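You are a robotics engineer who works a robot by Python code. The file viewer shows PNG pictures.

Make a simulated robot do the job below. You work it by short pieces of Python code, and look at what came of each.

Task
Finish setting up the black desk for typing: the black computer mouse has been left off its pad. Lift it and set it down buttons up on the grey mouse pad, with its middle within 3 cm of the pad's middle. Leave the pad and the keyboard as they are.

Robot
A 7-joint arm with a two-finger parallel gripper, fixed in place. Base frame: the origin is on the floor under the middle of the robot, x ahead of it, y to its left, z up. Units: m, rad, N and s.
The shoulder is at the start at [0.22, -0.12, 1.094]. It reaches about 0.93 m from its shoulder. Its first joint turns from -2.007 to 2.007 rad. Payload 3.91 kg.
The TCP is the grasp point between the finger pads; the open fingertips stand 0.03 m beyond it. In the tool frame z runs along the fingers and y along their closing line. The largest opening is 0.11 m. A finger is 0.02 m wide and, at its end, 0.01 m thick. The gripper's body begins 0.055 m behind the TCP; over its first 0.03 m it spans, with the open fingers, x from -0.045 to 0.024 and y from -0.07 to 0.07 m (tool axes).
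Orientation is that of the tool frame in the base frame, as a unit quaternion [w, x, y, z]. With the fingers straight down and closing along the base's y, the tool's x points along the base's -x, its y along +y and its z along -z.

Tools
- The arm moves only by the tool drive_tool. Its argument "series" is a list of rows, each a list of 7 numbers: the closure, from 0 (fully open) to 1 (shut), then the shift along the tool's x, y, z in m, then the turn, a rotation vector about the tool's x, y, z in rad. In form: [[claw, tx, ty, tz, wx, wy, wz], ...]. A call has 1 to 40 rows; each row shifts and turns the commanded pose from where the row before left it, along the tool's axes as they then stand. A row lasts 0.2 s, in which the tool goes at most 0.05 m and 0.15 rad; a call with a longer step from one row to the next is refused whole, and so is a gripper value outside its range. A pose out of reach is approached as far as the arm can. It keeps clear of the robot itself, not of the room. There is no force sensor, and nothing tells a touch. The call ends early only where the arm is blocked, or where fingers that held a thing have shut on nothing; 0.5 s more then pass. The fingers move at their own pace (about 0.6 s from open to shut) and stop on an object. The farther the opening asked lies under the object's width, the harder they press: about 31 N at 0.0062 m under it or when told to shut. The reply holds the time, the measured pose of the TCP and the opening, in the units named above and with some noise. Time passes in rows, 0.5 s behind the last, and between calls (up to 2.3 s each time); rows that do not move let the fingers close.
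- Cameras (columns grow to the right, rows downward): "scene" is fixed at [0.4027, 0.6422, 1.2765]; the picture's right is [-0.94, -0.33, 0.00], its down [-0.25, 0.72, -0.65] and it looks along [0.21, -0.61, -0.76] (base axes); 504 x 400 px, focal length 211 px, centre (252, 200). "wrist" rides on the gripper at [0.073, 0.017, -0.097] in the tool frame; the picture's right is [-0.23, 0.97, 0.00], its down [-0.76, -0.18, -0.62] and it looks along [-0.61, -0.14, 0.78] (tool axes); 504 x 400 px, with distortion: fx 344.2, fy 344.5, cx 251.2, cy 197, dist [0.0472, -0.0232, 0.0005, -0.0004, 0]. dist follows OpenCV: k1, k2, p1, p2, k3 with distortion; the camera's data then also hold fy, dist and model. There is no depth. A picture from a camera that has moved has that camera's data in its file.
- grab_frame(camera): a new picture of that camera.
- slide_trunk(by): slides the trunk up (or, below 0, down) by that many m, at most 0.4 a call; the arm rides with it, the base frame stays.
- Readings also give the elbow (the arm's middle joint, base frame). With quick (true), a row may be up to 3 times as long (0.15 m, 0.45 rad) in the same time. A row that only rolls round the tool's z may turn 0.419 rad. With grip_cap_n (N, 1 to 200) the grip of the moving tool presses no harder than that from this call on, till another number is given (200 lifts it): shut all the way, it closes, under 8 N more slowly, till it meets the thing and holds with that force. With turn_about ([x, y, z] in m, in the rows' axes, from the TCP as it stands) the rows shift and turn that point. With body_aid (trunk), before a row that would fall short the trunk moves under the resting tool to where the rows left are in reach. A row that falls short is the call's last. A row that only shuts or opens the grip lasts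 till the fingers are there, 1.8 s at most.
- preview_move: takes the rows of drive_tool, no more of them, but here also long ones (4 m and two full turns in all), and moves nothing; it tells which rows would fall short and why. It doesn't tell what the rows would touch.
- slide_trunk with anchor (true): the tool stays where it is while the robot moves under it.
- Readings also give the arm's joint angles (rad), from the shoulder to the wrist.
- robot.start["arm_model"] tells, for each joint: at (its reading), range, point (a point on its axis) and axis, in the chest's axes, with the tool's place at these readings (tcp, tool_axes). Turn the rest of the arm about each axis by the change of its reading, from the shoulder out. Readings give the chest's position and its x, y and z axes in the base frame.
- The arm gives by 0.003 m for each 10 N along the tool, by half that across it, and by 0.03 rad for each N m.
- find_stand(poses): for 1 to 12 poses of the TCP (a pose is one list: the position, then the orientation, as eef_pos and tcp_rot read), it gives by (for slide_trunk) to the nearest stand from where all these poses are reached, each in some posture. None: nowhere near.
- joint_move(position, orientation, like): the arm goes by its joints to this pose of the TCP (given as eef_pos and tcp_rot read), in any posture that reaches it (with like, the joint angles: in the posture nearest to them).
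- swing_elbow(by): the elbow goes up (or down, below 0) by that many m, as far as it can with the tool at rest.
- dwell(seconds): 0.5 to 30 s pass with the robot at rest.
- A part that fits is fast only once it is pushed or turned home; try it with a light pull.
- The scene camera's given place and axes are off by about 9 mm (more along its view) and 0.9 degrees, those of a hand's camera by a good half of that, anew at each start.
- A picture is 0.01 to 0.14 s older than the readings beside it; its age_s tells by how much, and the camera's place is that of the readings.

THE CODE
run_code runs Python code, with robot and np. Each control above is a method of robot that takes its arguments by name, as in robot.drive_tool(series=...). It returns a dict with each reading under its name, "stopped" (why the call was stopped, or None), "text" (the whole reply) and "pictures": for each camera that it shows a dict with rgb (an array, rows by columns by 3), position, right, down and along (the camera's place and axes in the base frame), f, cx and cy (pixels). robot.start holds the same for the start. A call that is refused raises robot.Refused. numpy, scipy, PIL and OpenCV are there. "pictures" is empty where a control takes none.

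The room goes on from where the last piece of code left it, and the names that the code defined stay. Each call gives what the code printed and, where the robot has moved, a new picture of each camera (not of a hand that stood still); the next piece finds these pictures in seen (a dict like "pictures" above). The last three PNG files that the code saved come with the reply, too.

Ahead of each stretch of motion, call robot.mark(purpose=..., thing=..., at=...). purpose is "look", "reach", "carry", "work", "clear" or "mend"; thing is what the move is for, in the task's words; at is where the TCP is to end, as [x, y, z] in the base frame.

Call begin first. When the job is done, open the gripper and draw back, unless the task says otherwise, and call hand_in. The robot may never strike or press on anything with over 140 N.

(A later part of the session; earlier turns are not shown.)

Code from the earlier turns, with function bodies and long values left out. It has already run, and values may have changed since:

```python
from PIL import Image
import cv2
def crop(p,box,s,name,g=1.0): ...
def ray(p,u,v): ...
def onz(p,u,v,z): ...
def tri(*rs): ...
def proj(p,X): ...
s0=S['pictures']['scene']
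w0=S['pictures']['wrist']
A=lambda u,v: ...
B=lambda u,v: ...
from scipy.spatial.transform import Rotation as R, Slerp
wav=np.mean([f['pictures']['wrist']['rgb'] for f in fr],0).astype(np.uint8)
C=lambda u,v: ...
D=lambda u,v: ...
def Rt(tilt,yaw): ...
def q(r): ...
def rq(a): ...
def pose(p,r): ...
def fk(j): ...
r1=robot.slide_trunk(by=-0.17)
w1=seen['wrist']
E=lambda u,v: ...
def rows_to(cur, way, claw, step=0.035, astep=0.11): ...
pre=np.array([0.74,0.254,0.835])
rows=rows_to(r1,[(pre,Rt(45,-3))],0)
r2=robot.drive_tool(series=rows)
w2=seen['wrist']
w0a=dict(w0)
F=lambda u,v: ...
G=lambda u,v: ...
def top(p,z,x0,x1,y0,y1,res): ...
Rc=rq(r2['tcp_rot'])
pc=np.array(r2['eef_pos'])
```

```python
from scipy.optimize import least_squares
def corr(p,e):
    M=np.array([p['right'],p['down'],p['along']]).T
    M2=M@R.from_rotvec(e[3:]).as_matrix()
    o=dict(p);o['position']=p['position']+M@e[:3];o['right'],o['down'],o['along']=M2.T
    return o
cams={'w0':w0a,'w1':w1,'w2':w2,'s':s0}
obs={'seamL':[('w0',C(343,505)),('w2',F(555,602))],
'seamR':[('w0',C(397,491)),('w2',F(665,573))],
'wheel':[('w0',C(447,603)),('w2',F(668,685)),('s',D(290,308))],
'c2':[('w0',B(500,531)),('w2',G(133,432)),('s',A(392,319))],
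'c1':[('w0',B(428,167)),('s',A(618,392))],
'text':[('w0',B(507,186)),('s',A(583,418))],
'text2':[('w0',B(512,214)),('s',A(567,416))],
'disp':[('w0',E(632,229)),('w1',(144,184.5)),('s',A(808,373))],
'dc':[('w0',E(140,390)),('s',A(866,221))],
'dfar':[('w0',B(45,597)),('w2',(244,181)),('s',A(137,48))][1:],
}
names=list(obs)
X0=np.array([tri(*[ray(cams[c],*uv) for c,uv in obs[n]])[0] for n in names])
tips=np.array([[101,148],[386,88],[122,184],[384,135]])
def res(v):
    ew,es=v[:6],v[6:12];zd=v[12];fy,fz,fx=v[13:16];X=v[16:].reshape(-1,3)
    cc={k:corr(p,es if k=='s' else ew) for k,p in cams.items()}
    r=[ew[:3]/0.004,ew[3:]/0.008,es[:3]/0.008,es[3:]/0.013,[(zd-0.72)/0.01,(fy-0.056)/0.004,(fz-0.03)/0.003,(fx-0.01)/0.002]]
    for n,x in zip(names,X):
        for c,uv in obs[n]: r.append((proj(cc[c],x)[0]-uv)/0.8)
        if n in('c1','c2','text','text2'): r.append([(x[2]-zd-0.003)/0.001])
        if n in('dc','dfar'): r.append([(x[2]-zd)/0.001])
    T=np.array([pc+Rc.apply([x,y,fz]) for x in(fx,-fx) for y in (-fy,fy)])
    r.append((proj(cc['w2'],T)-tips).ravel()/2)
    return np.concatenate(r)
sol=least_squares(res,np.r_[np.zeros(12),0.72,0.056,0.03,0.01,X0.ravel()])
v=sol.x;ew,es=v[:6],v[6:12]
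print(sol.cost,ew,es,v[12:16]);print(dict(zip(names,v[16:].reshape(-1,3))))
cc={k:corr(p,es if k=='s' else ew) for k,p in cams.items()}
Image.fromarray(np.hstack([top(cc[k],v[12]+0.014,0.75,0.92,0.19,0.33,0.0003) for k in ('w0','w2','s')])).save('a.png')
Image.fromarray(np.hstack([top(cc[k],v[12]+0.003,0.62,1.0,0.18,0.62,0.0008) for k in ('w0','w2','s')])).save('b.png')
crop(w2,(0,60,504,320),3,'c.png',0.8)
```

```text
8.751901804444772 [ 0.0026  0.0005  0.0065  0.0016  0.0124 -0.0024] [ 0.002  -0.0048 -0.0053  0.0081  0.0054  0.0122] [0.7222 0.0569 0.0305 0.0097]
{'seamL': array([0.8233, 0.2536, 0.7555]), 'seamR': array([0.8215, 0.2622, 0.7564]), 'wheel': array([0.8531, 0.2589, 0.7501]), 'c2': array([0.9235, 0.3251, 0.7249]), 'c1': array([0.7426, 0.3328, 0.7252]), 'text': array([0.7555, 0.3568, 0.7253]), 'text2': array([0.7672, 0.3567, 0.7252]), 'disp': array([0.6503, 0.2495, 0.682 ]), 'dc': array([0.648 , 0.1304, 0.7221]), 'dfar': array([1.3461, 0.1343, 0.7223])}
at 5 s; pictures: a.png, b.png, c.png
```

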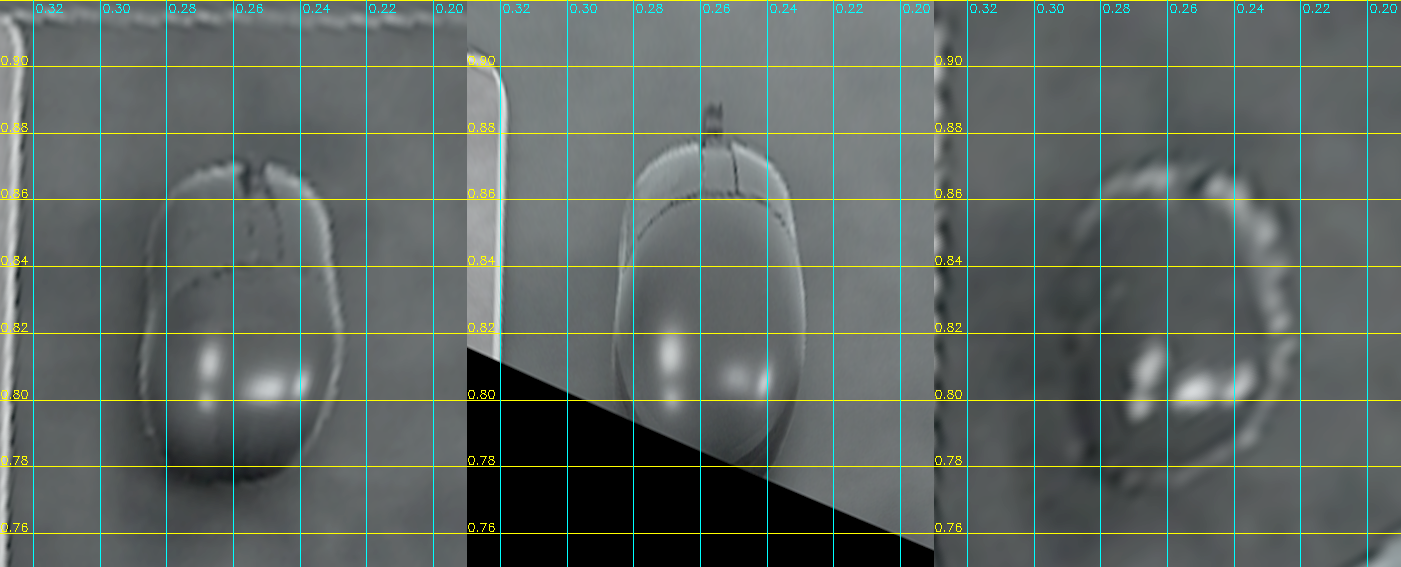

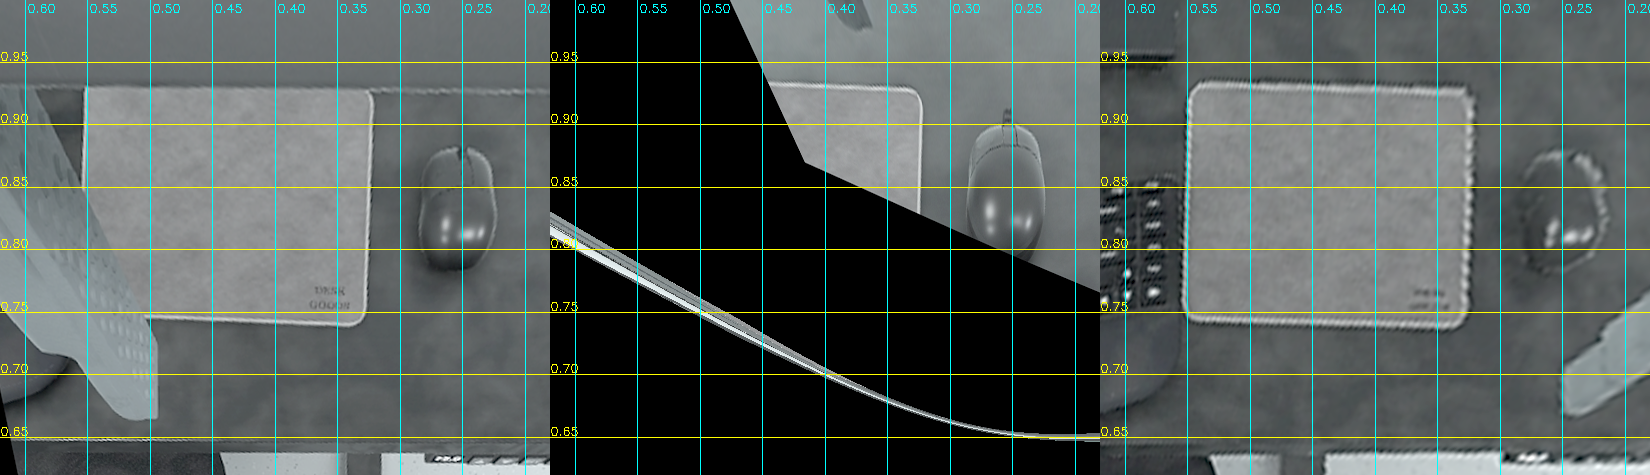

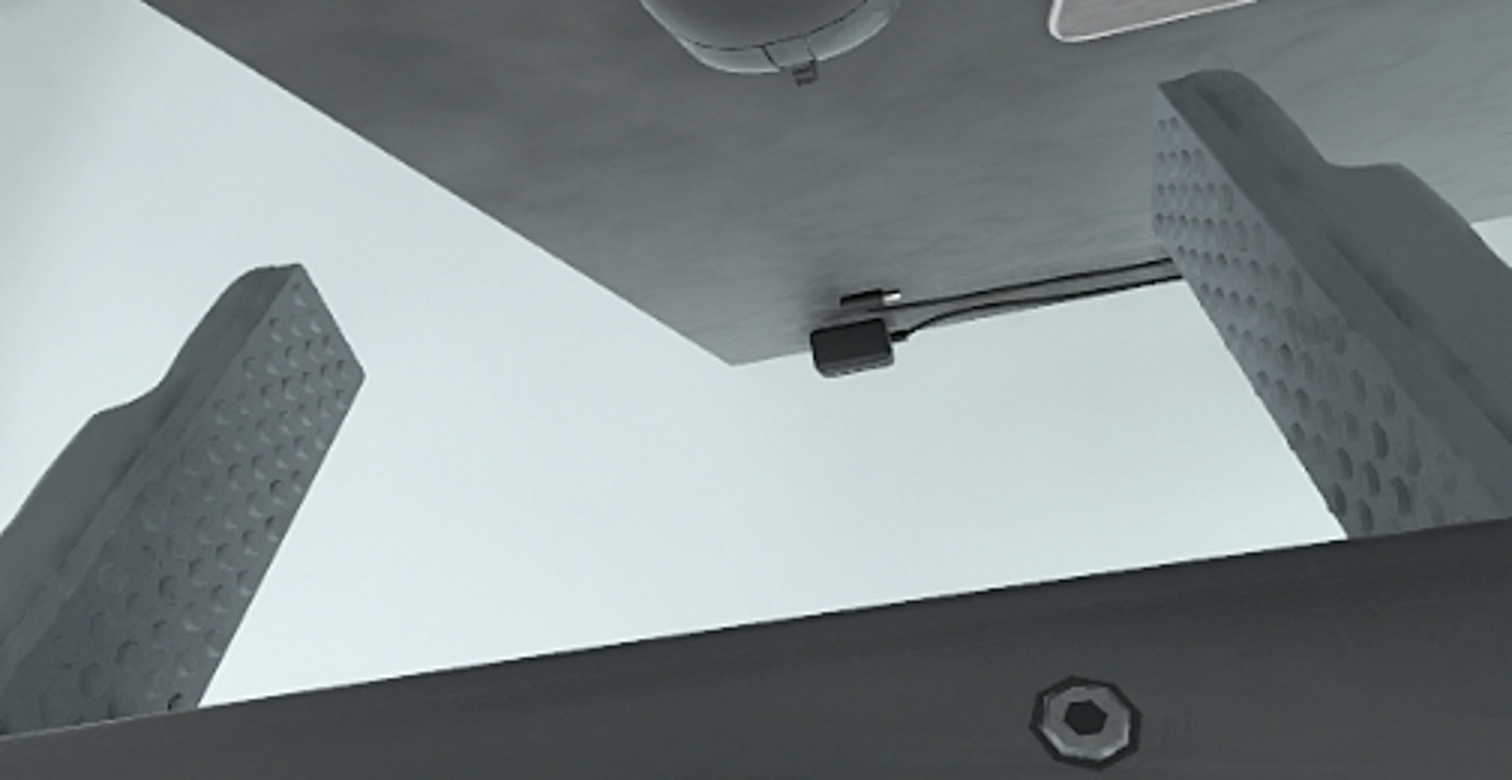

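```python
grasp=np.array([0.801,0.258,0.7535])
robot.mark(purpose="reach",thing="black computer mouse",at=grasp.tolist())
rows=rows_to(r2,[(grasp,Rt(45,-1))],0.2,step=0.018)
print(robot.preview_move(series=rows)['text'])
r3=robot.drive_tool(series=rows)
print(r3['text'])
```

```text
every row is in reach
time_s: 7.7
eef_pos: [0.8009, 0.2585, 0.7555]
tcp_rot: [0.386, 0.009, 0.923, -0.003]
grip_width: 0.0882
joint angles: [-1.035, 0.972, -0.499, 1.508, -0.801, 0.241, 1.613]
elbow: [0.406, 0.16, 1.1094]
joints allow a turn about the tool's z of: [2.967, -4.887]
trunk travel left (down, up): [-0.499, 0.491]
chest position: [0.2213, 0.0002, 0.9226]
chest axes: [[1.0, 0.0, -0.001], [0.0, 1.0, -0.0002], [0.001, 0.0002, 1.0]]
at 8 s; pictures: scene, wrist
```

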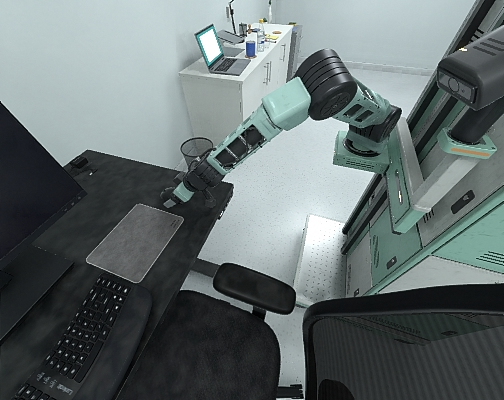

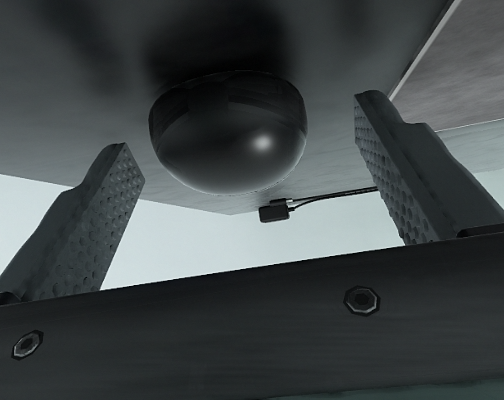

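```python
w3=seen['wrist'];c3=corr(w3,ew)
crop(w3,(100,40,420,240),4,'a.png',0.5)
print(c3['position'])
for uv in [(150,120),(307,125),(230,195),(228,70)]:
    o,d=ray(c3,*uv);print(uv,[o+d*(x-o[0])/d[0] for x in (0.785,0.805,0.815)])
# pad's near edge, for height
for uv in [(460,0),(392,97)]:
    print([onz(c3,*uv,z) for z in (0.721,0.723,0.725,0.727)])
R3=rq(r3['tcp_rot']);p3=np.array(r3['eef_pos'])
T=np.array([p3+R3.apply([x,y,0.03]) for x in(0.01,-0.01) for y in (-0.045,0.045)]);print(T,proj(c3,T))
```

```text
[0.6865 0.2785 0.7729]
(150, 120) [array([0.785 , 0.2363, 0.7316]), array([0.805 , 0.2277, 0.7232]), array([0.815 , 0.2234, 0.719 ])]
(307, 125) [array([0.785 , 0.2832, 0.7435]), array([0.805 , 0.2842, 0.7375]), array([0.815 , 0.2847, 0.7345])]
(230, 195) [array([0.785 , 0.2576, 0.7594]), array([0.805 , 0.2534, 0.7566]), array([0.815 , 0.2513, 0.7552])]
(228, 70) [array([0.785 , 0.2631, 0.7217]), array([0.805 , 0.26  , 0.7112]), array([0.815 , 0.2584, 0.706 ])]
[array([0.7801, 0.3269, 0.721 ]), array([0.7765, 0.325 , 0.723 ]), array([0.7729, 0.3232, 0.725 ]), array([0.7693, 0.3213, 0.727 ])]
[array([0.8455, 0.3249, 0.721 ]), array([0.8394, 0.3231, 0.723 ]), array([0.8333, 0.3213, 0.725 ]), array([0.8271, 0.3196, 0.727 ])]
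[[0.8144 0.2133 0.7272]
 [0.8161 0.3033 0.7274]
 [0.8284 0.213  0.7415]
 [0.8301 0.303  0.7416]] [[128.5547 144.1271]
 [353.5352  96.8069]
 [148.442  183.0589]
 [355.2002 143.0911]]
at 8 s; pictures: a.png
```

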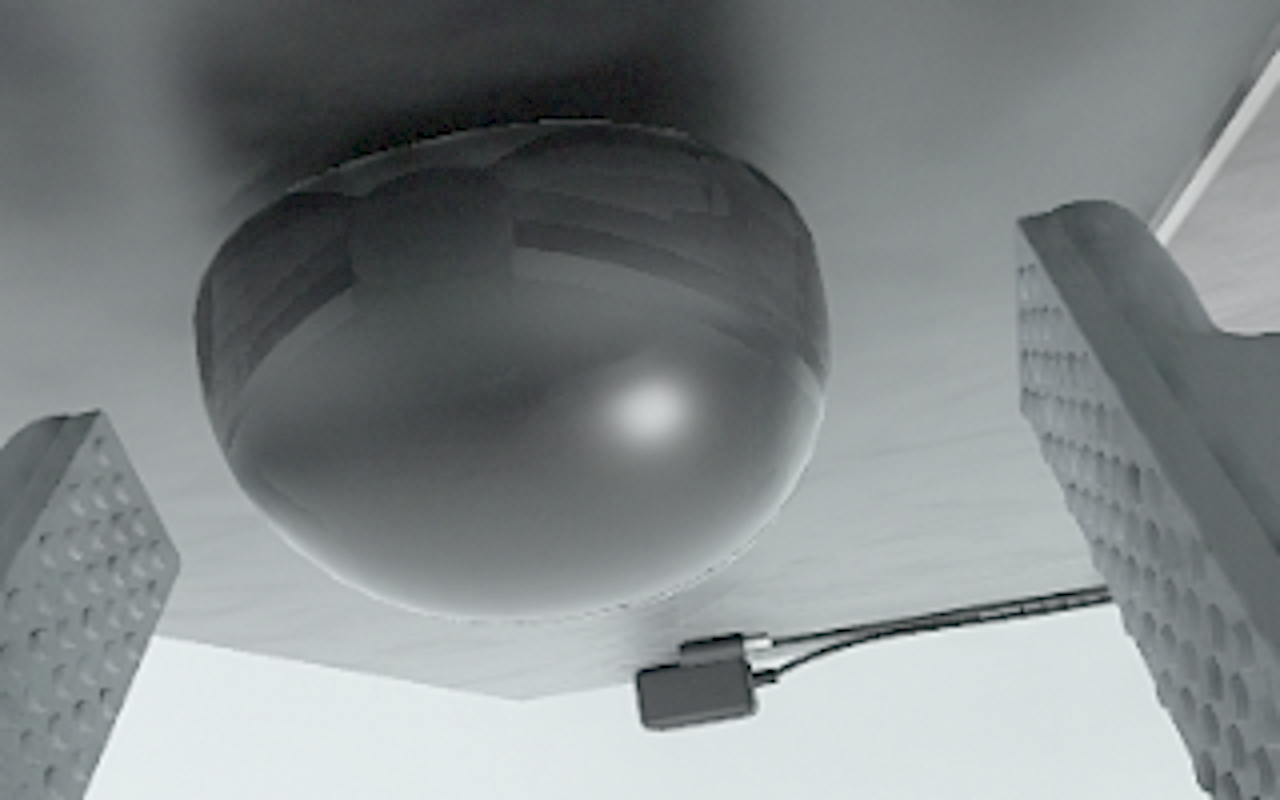

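```python
d=R3.inv().apply([0.0,0,-0.0015])
r4=robot.drive_tool(series=[[0.35,*map(float,d),0,0,0],[1,0,0,0,0,0,0]],grip_cap_n=15)
print(r4['text'])
```

```text
time_s: 9.6
eef_pos: [0.7996, 0.2587, 0.7539]
tcp_rot: [0.383, 0.008, 0.924, -0.002]
grip_width: 0.0563
joint angles: [-1.031, 0.974, -0.494, 1.508, -0.799, 0.241, 1.609]
elbow: [0.4085, 0.158, 1.1086]
joints allow a turn about the tool's z of: [2.967, -4.887]
trunk travel left (down, up): [-0.499, 0.491]
chest position: [0.2213, 0.0002, 0.9226]
chest axes: [[1.0, 0.0, -0.001], [0.0, 1.0, -0.0002], [0.001, 0.0002, 1.0]]
at 10 s; pictures: scene, wrist
```

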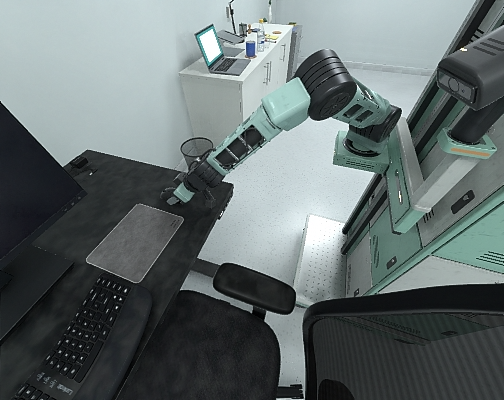

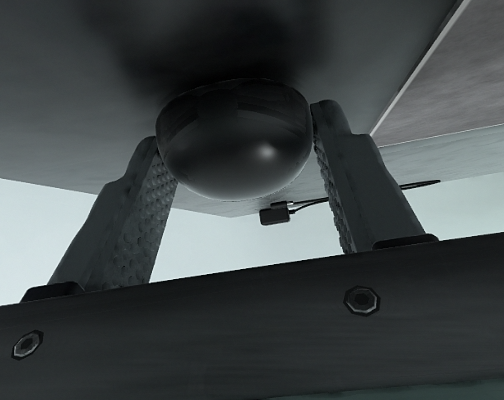

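```python
w4=seen['wrist']
p4=np.array(r4['eef_pos']);yaw=6
place=np.array([0.836,0.439,p4[2]+0.003])-0.027*np.array([np.cos(np.radians(yaw)),np.sin(np.radians(yaw)),0])
way=[(p4+[0,0.004,0.035],Rt(45,-1)),((p4+place)/2+[0,0,0.055],Rt(45,3)),(place+[0,-0.008,0.04],Rt(45,yaw)),(place+[0,0,0.018],Rt(45,yaw))]
rows=rows_to(r4,way,1,step=0.018)
pv=robot.preview_move(series=rows_to(r4,way+[(place,Rt(45,yaw))],1,step=0.018))['text'];print(place,len(rows),pv)
if 'every row is in reach' in pv:
    robot.mark(purpose="carry",thing="black computer mouse",at=place.tolist())
    r5=robot.drive_tool(series=rows);print(r5['text'])
```

```text
[0.8091 0.4362 0.7569] 13 every row is in reach
time_s: 12.6
eef_pos: [0.8113, 0.4354, 0.7724]
tcp_rot: [0.385, -0.048, 0.922, 0.019]
grip_width: 0.0559
joint angles: [-0.929, 1.246, -0.138, 0.717, -0.672, 0.714, 1.232]
elbow: [0.4483, 0.1759, 1.0096]
joints allow a turn about the tool's z of: [1.92, -4.363]
trunk travel left (down, up): [-0.499, 0.491]
chest position: [0.2214, 0.0003, 0.9229]
chest axes: [[1.0, 0.0, -0.0011], [0.0, 1.0, -0.0004], [0.0011, 0.0004, 1.0]]
at 13 s; pictures: scene, wrist
```

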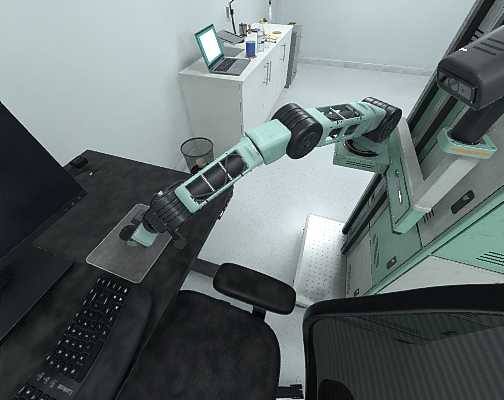

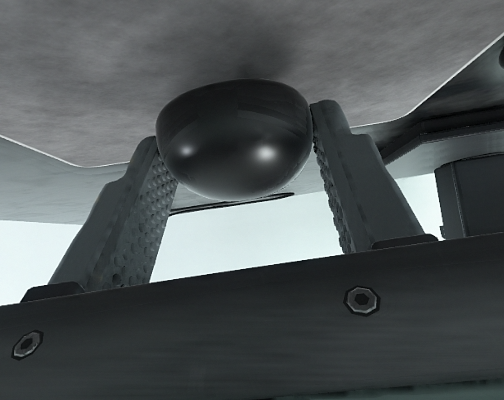

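```python
w5=seen['wrist']
R5=rq(r5['tcp_rot']);dd=np.array([-0.001,0.0005,0.7565-r5['eef_pos'][2]])
rows=[[1,*map(float,R5.inv().apply(dd*f)),0,0,0] for f in (0.4,0.3,0.2,0.1)]
r6=robot.drive_tool(series=rows);print(r6['text'])
w6=r6['pictures']['wrist']
Image.fromarray(np.hstack([((w['rgb'][50:230,120:350]/255.)**0.55*255).astype(np.uint8) for w in (w4,w5,w6)])).resize((1380,360),Image.BICUBIC).save('a.png')
```

```text
time_s: 13.7
eef_pos: [0.8089, 0.4383, 0.7568]
tcp_rot: [0.385, -0.048, 0.922, 0.019]
grip_width: 0.0559
joint angles: [-0.935, 1.267, -0.148, 0.717, -0.675, 0.698, 1.253]
elbow: [0.4469, 0.1781, 1.0008]
joints allow a turn about the tool's z of: [1.92, -4.363]
trunk travel left (down, up): [-0.499, 0.491]
chest position: [0.2214, 0.0004, 0.9229]
chest axes: [[1.0, 0.0, -0.0011], [0.0, 1.0, -0.0004], [0.0011, 0.0004, 1.0]]
Traceback (most recent call last):
  File "code15", line 6, in <module>
    w6=r6['pictures']['wrist']
       ~~~~~~~~~~~~~~^^^^^^^^^
KeyError: 'wrist'
at 14 s; pictures: scene, wrist
```

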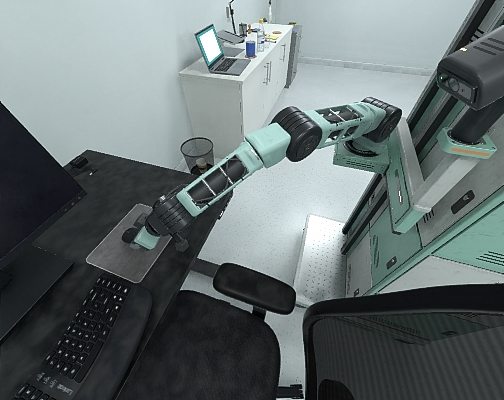

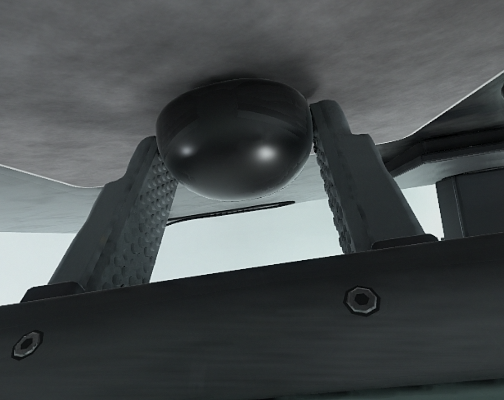

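```python
w6=seen['wrist']
Image.fromarray(np.hstack([((w['rgb'][50:230,120:350]/255.)**0.55*255).astype(np.uint8) for w in (w4,w5,w6)])).resize((1380,360),Image.BICUBIC).save('a.png')
c5=corr(w5,ew);c6=corr(w6,ew)
for z in (0.721,0.723,0.725):
    print(z,[onz(c5,*uv,z)[:2] for uv in [(1,135),(80,167),(410,113),(503,35)]])
    print(z,[onz(c6,*uv,z)[:2] for uv in [(1,165),(80,187),(410,136),(503,71)]])
```

```text
0.721 [array([0.8543, 0.3249]), array([0.9297, 0.3219]), array([0.9336, 0.5554]), array([0.8406, 0.5564])]
0.721 [array([0.8532, 0.3244]), array([0.9257, 0.3225]), array([0.9401, 0.5557]), array([0.8431, 0.5554])]
0.723 [array([0.8496, 0.3284]), array([0.9228, 0.3255]), array([0.9266, 0.5522]), array([0.8363, 0.5531])]
0.723 [array([0.8473, 0.3288]), array([0.9171, 0.3271]), array([0.9309, 0.5515]), array([0.8376, 0.5512])]
0.725 [array([0.8449, 0.3319]), array([0.9159, 0.329 ]), array([0.9196, 0.5489]), array([0.8321, 0.5498])]
0.725 [array([0.8413, 0.3333]), array([0.9085, 0.3316]), array([0.9218, 0.5473]), array([0.832 , 0.5471])]
at 14 s; pictures: a.png
```

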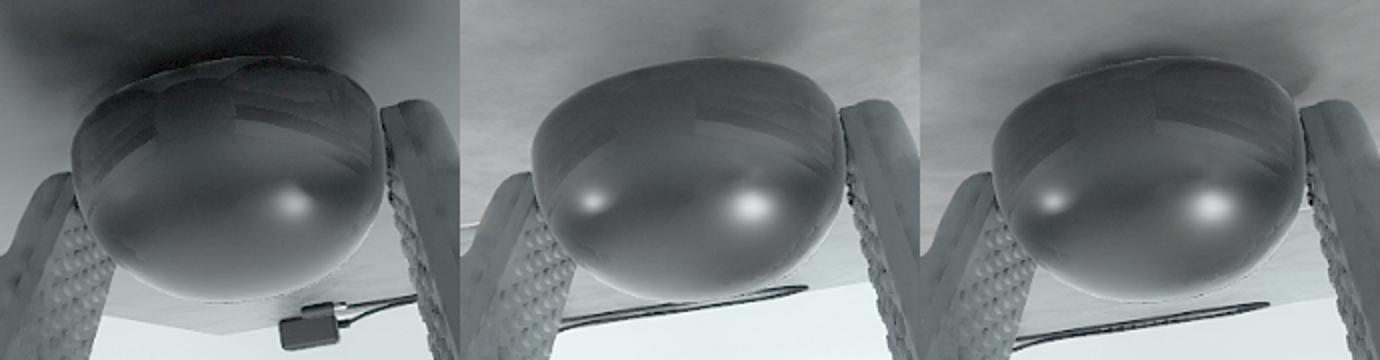

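```python
R6=rq(r6['tcp_rot']);end=np.array(r6['eef_pos'])+R6.apply([0,0,-0.16])
robot.mark(purpose="clear",thing="black computer mouse",at=end.tolist())
rows=[[0,0,0,0,0,0,0]]+[[0,0,0,-s,0,0,0] for s in (0.012,0.025,0.035,0.038,0.032,0.018)]
print(robot.preview_move(series=rows)['text'])
r7=robot.drive_tool(series=rows);print(r7['text'])
```

```text
every row is in reach
time_s: 16.4
eef_pos: [0.6957, 0.4269, 0.8732]
tcp_rot: [0.384, -0.049, 0.922, 0.018]
grip_width: 0.11
joint angles: [-1.127, 0.857, -0.206, 1.223, -0.747, 0.7, 1.421]
elbow: [0.361, 0.1595, 1.1451]
joints allow a turn about the tool's z of: [2.618, -4.538]
trunk travel left (down, up): [-0.499, 0.491]
chest position: [0.2212, 0.0003, 0.9224]
chest axes: [[1.0, -0.0001, -0.0008], [0.0001, 1.0, -0.0003], [0.0008, 0.0003, 1.0]]
at 16 s; pictures: scene, wrist
```

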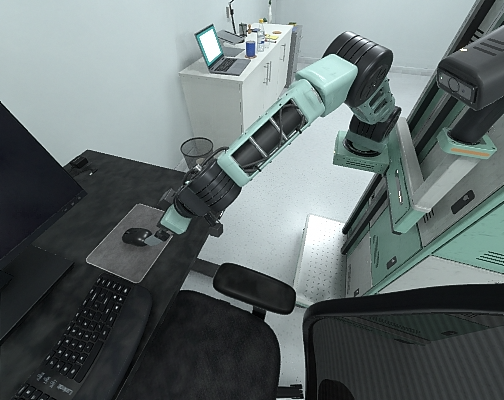

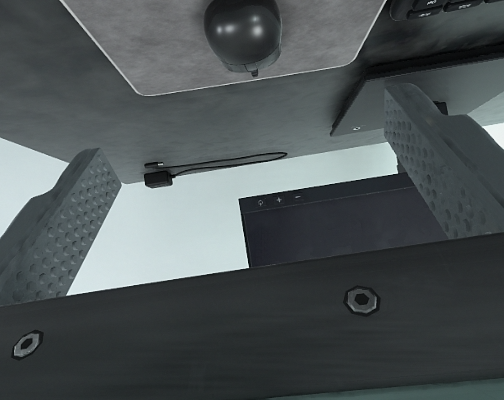

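```python
s7=corr(seen['scene'],es);w7=corr(seen['wrist'],ew)
Image.fromarray(np.hstack([top(p,0.725,0.66,1.0,0.28,0.68,0.0008) for p in (cc['s'],s7,w7)])).save('a.png')
P=np.array([onz(cc['s'],*A(*u),0.725) for u in [(630,386),(388,313),(120,608),(392,724)]])
m=onz(s7,137,236.3,0.741);print(P.mean(0),m,np.linalg.norm((m-P.mean(0))[:2]))
print('wheel',onz(w7,254.5,73,0.753))
crop(seen['scene'],(60,180,220,320),6,'b.png',0.6)
```

```text
[0.8364 0.4376 0.725 ] [0.8287 0.4416 0.741 ] 0.008661665599844597
wheel [0.8579 0.444  0.753 ]
at 16 s; pictures: a.png, b.png
```

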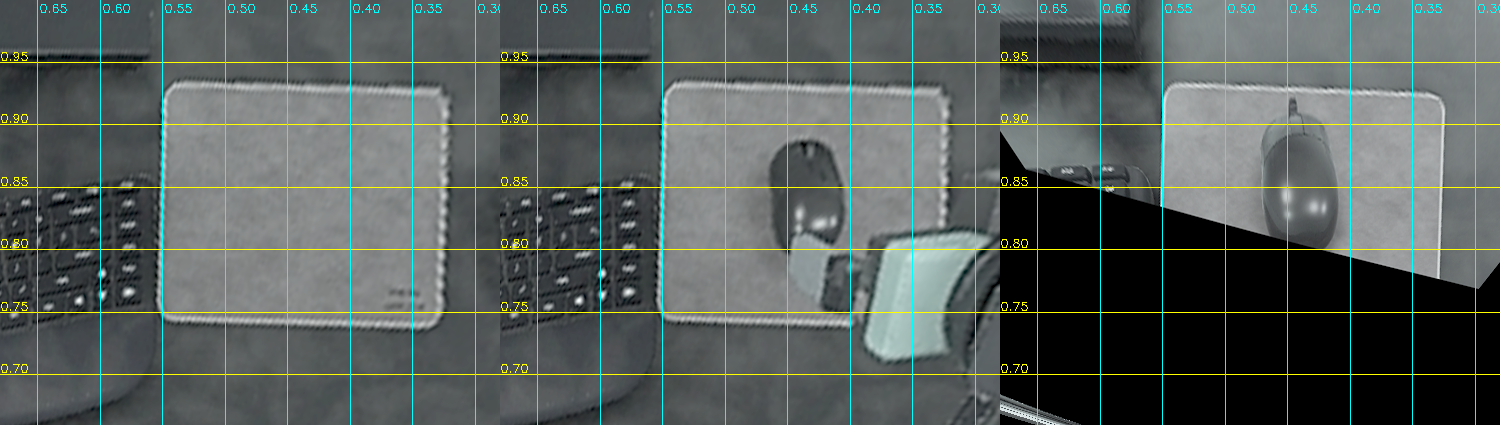

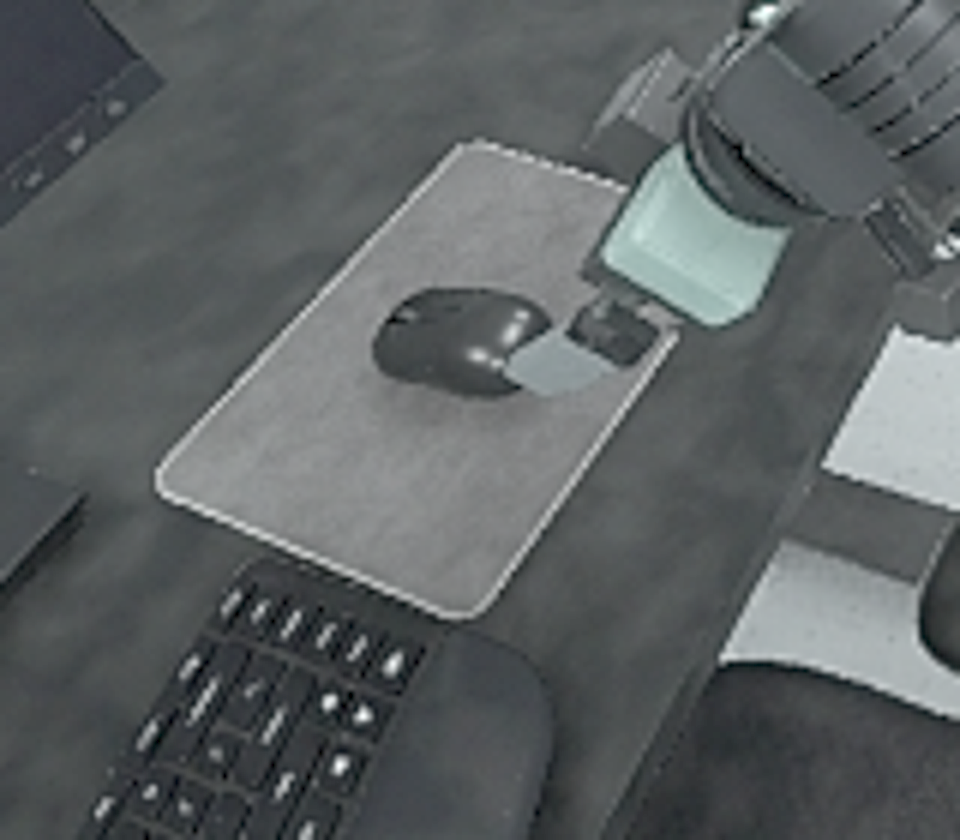

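Request:
hand_in()

```text
Handed in.
```

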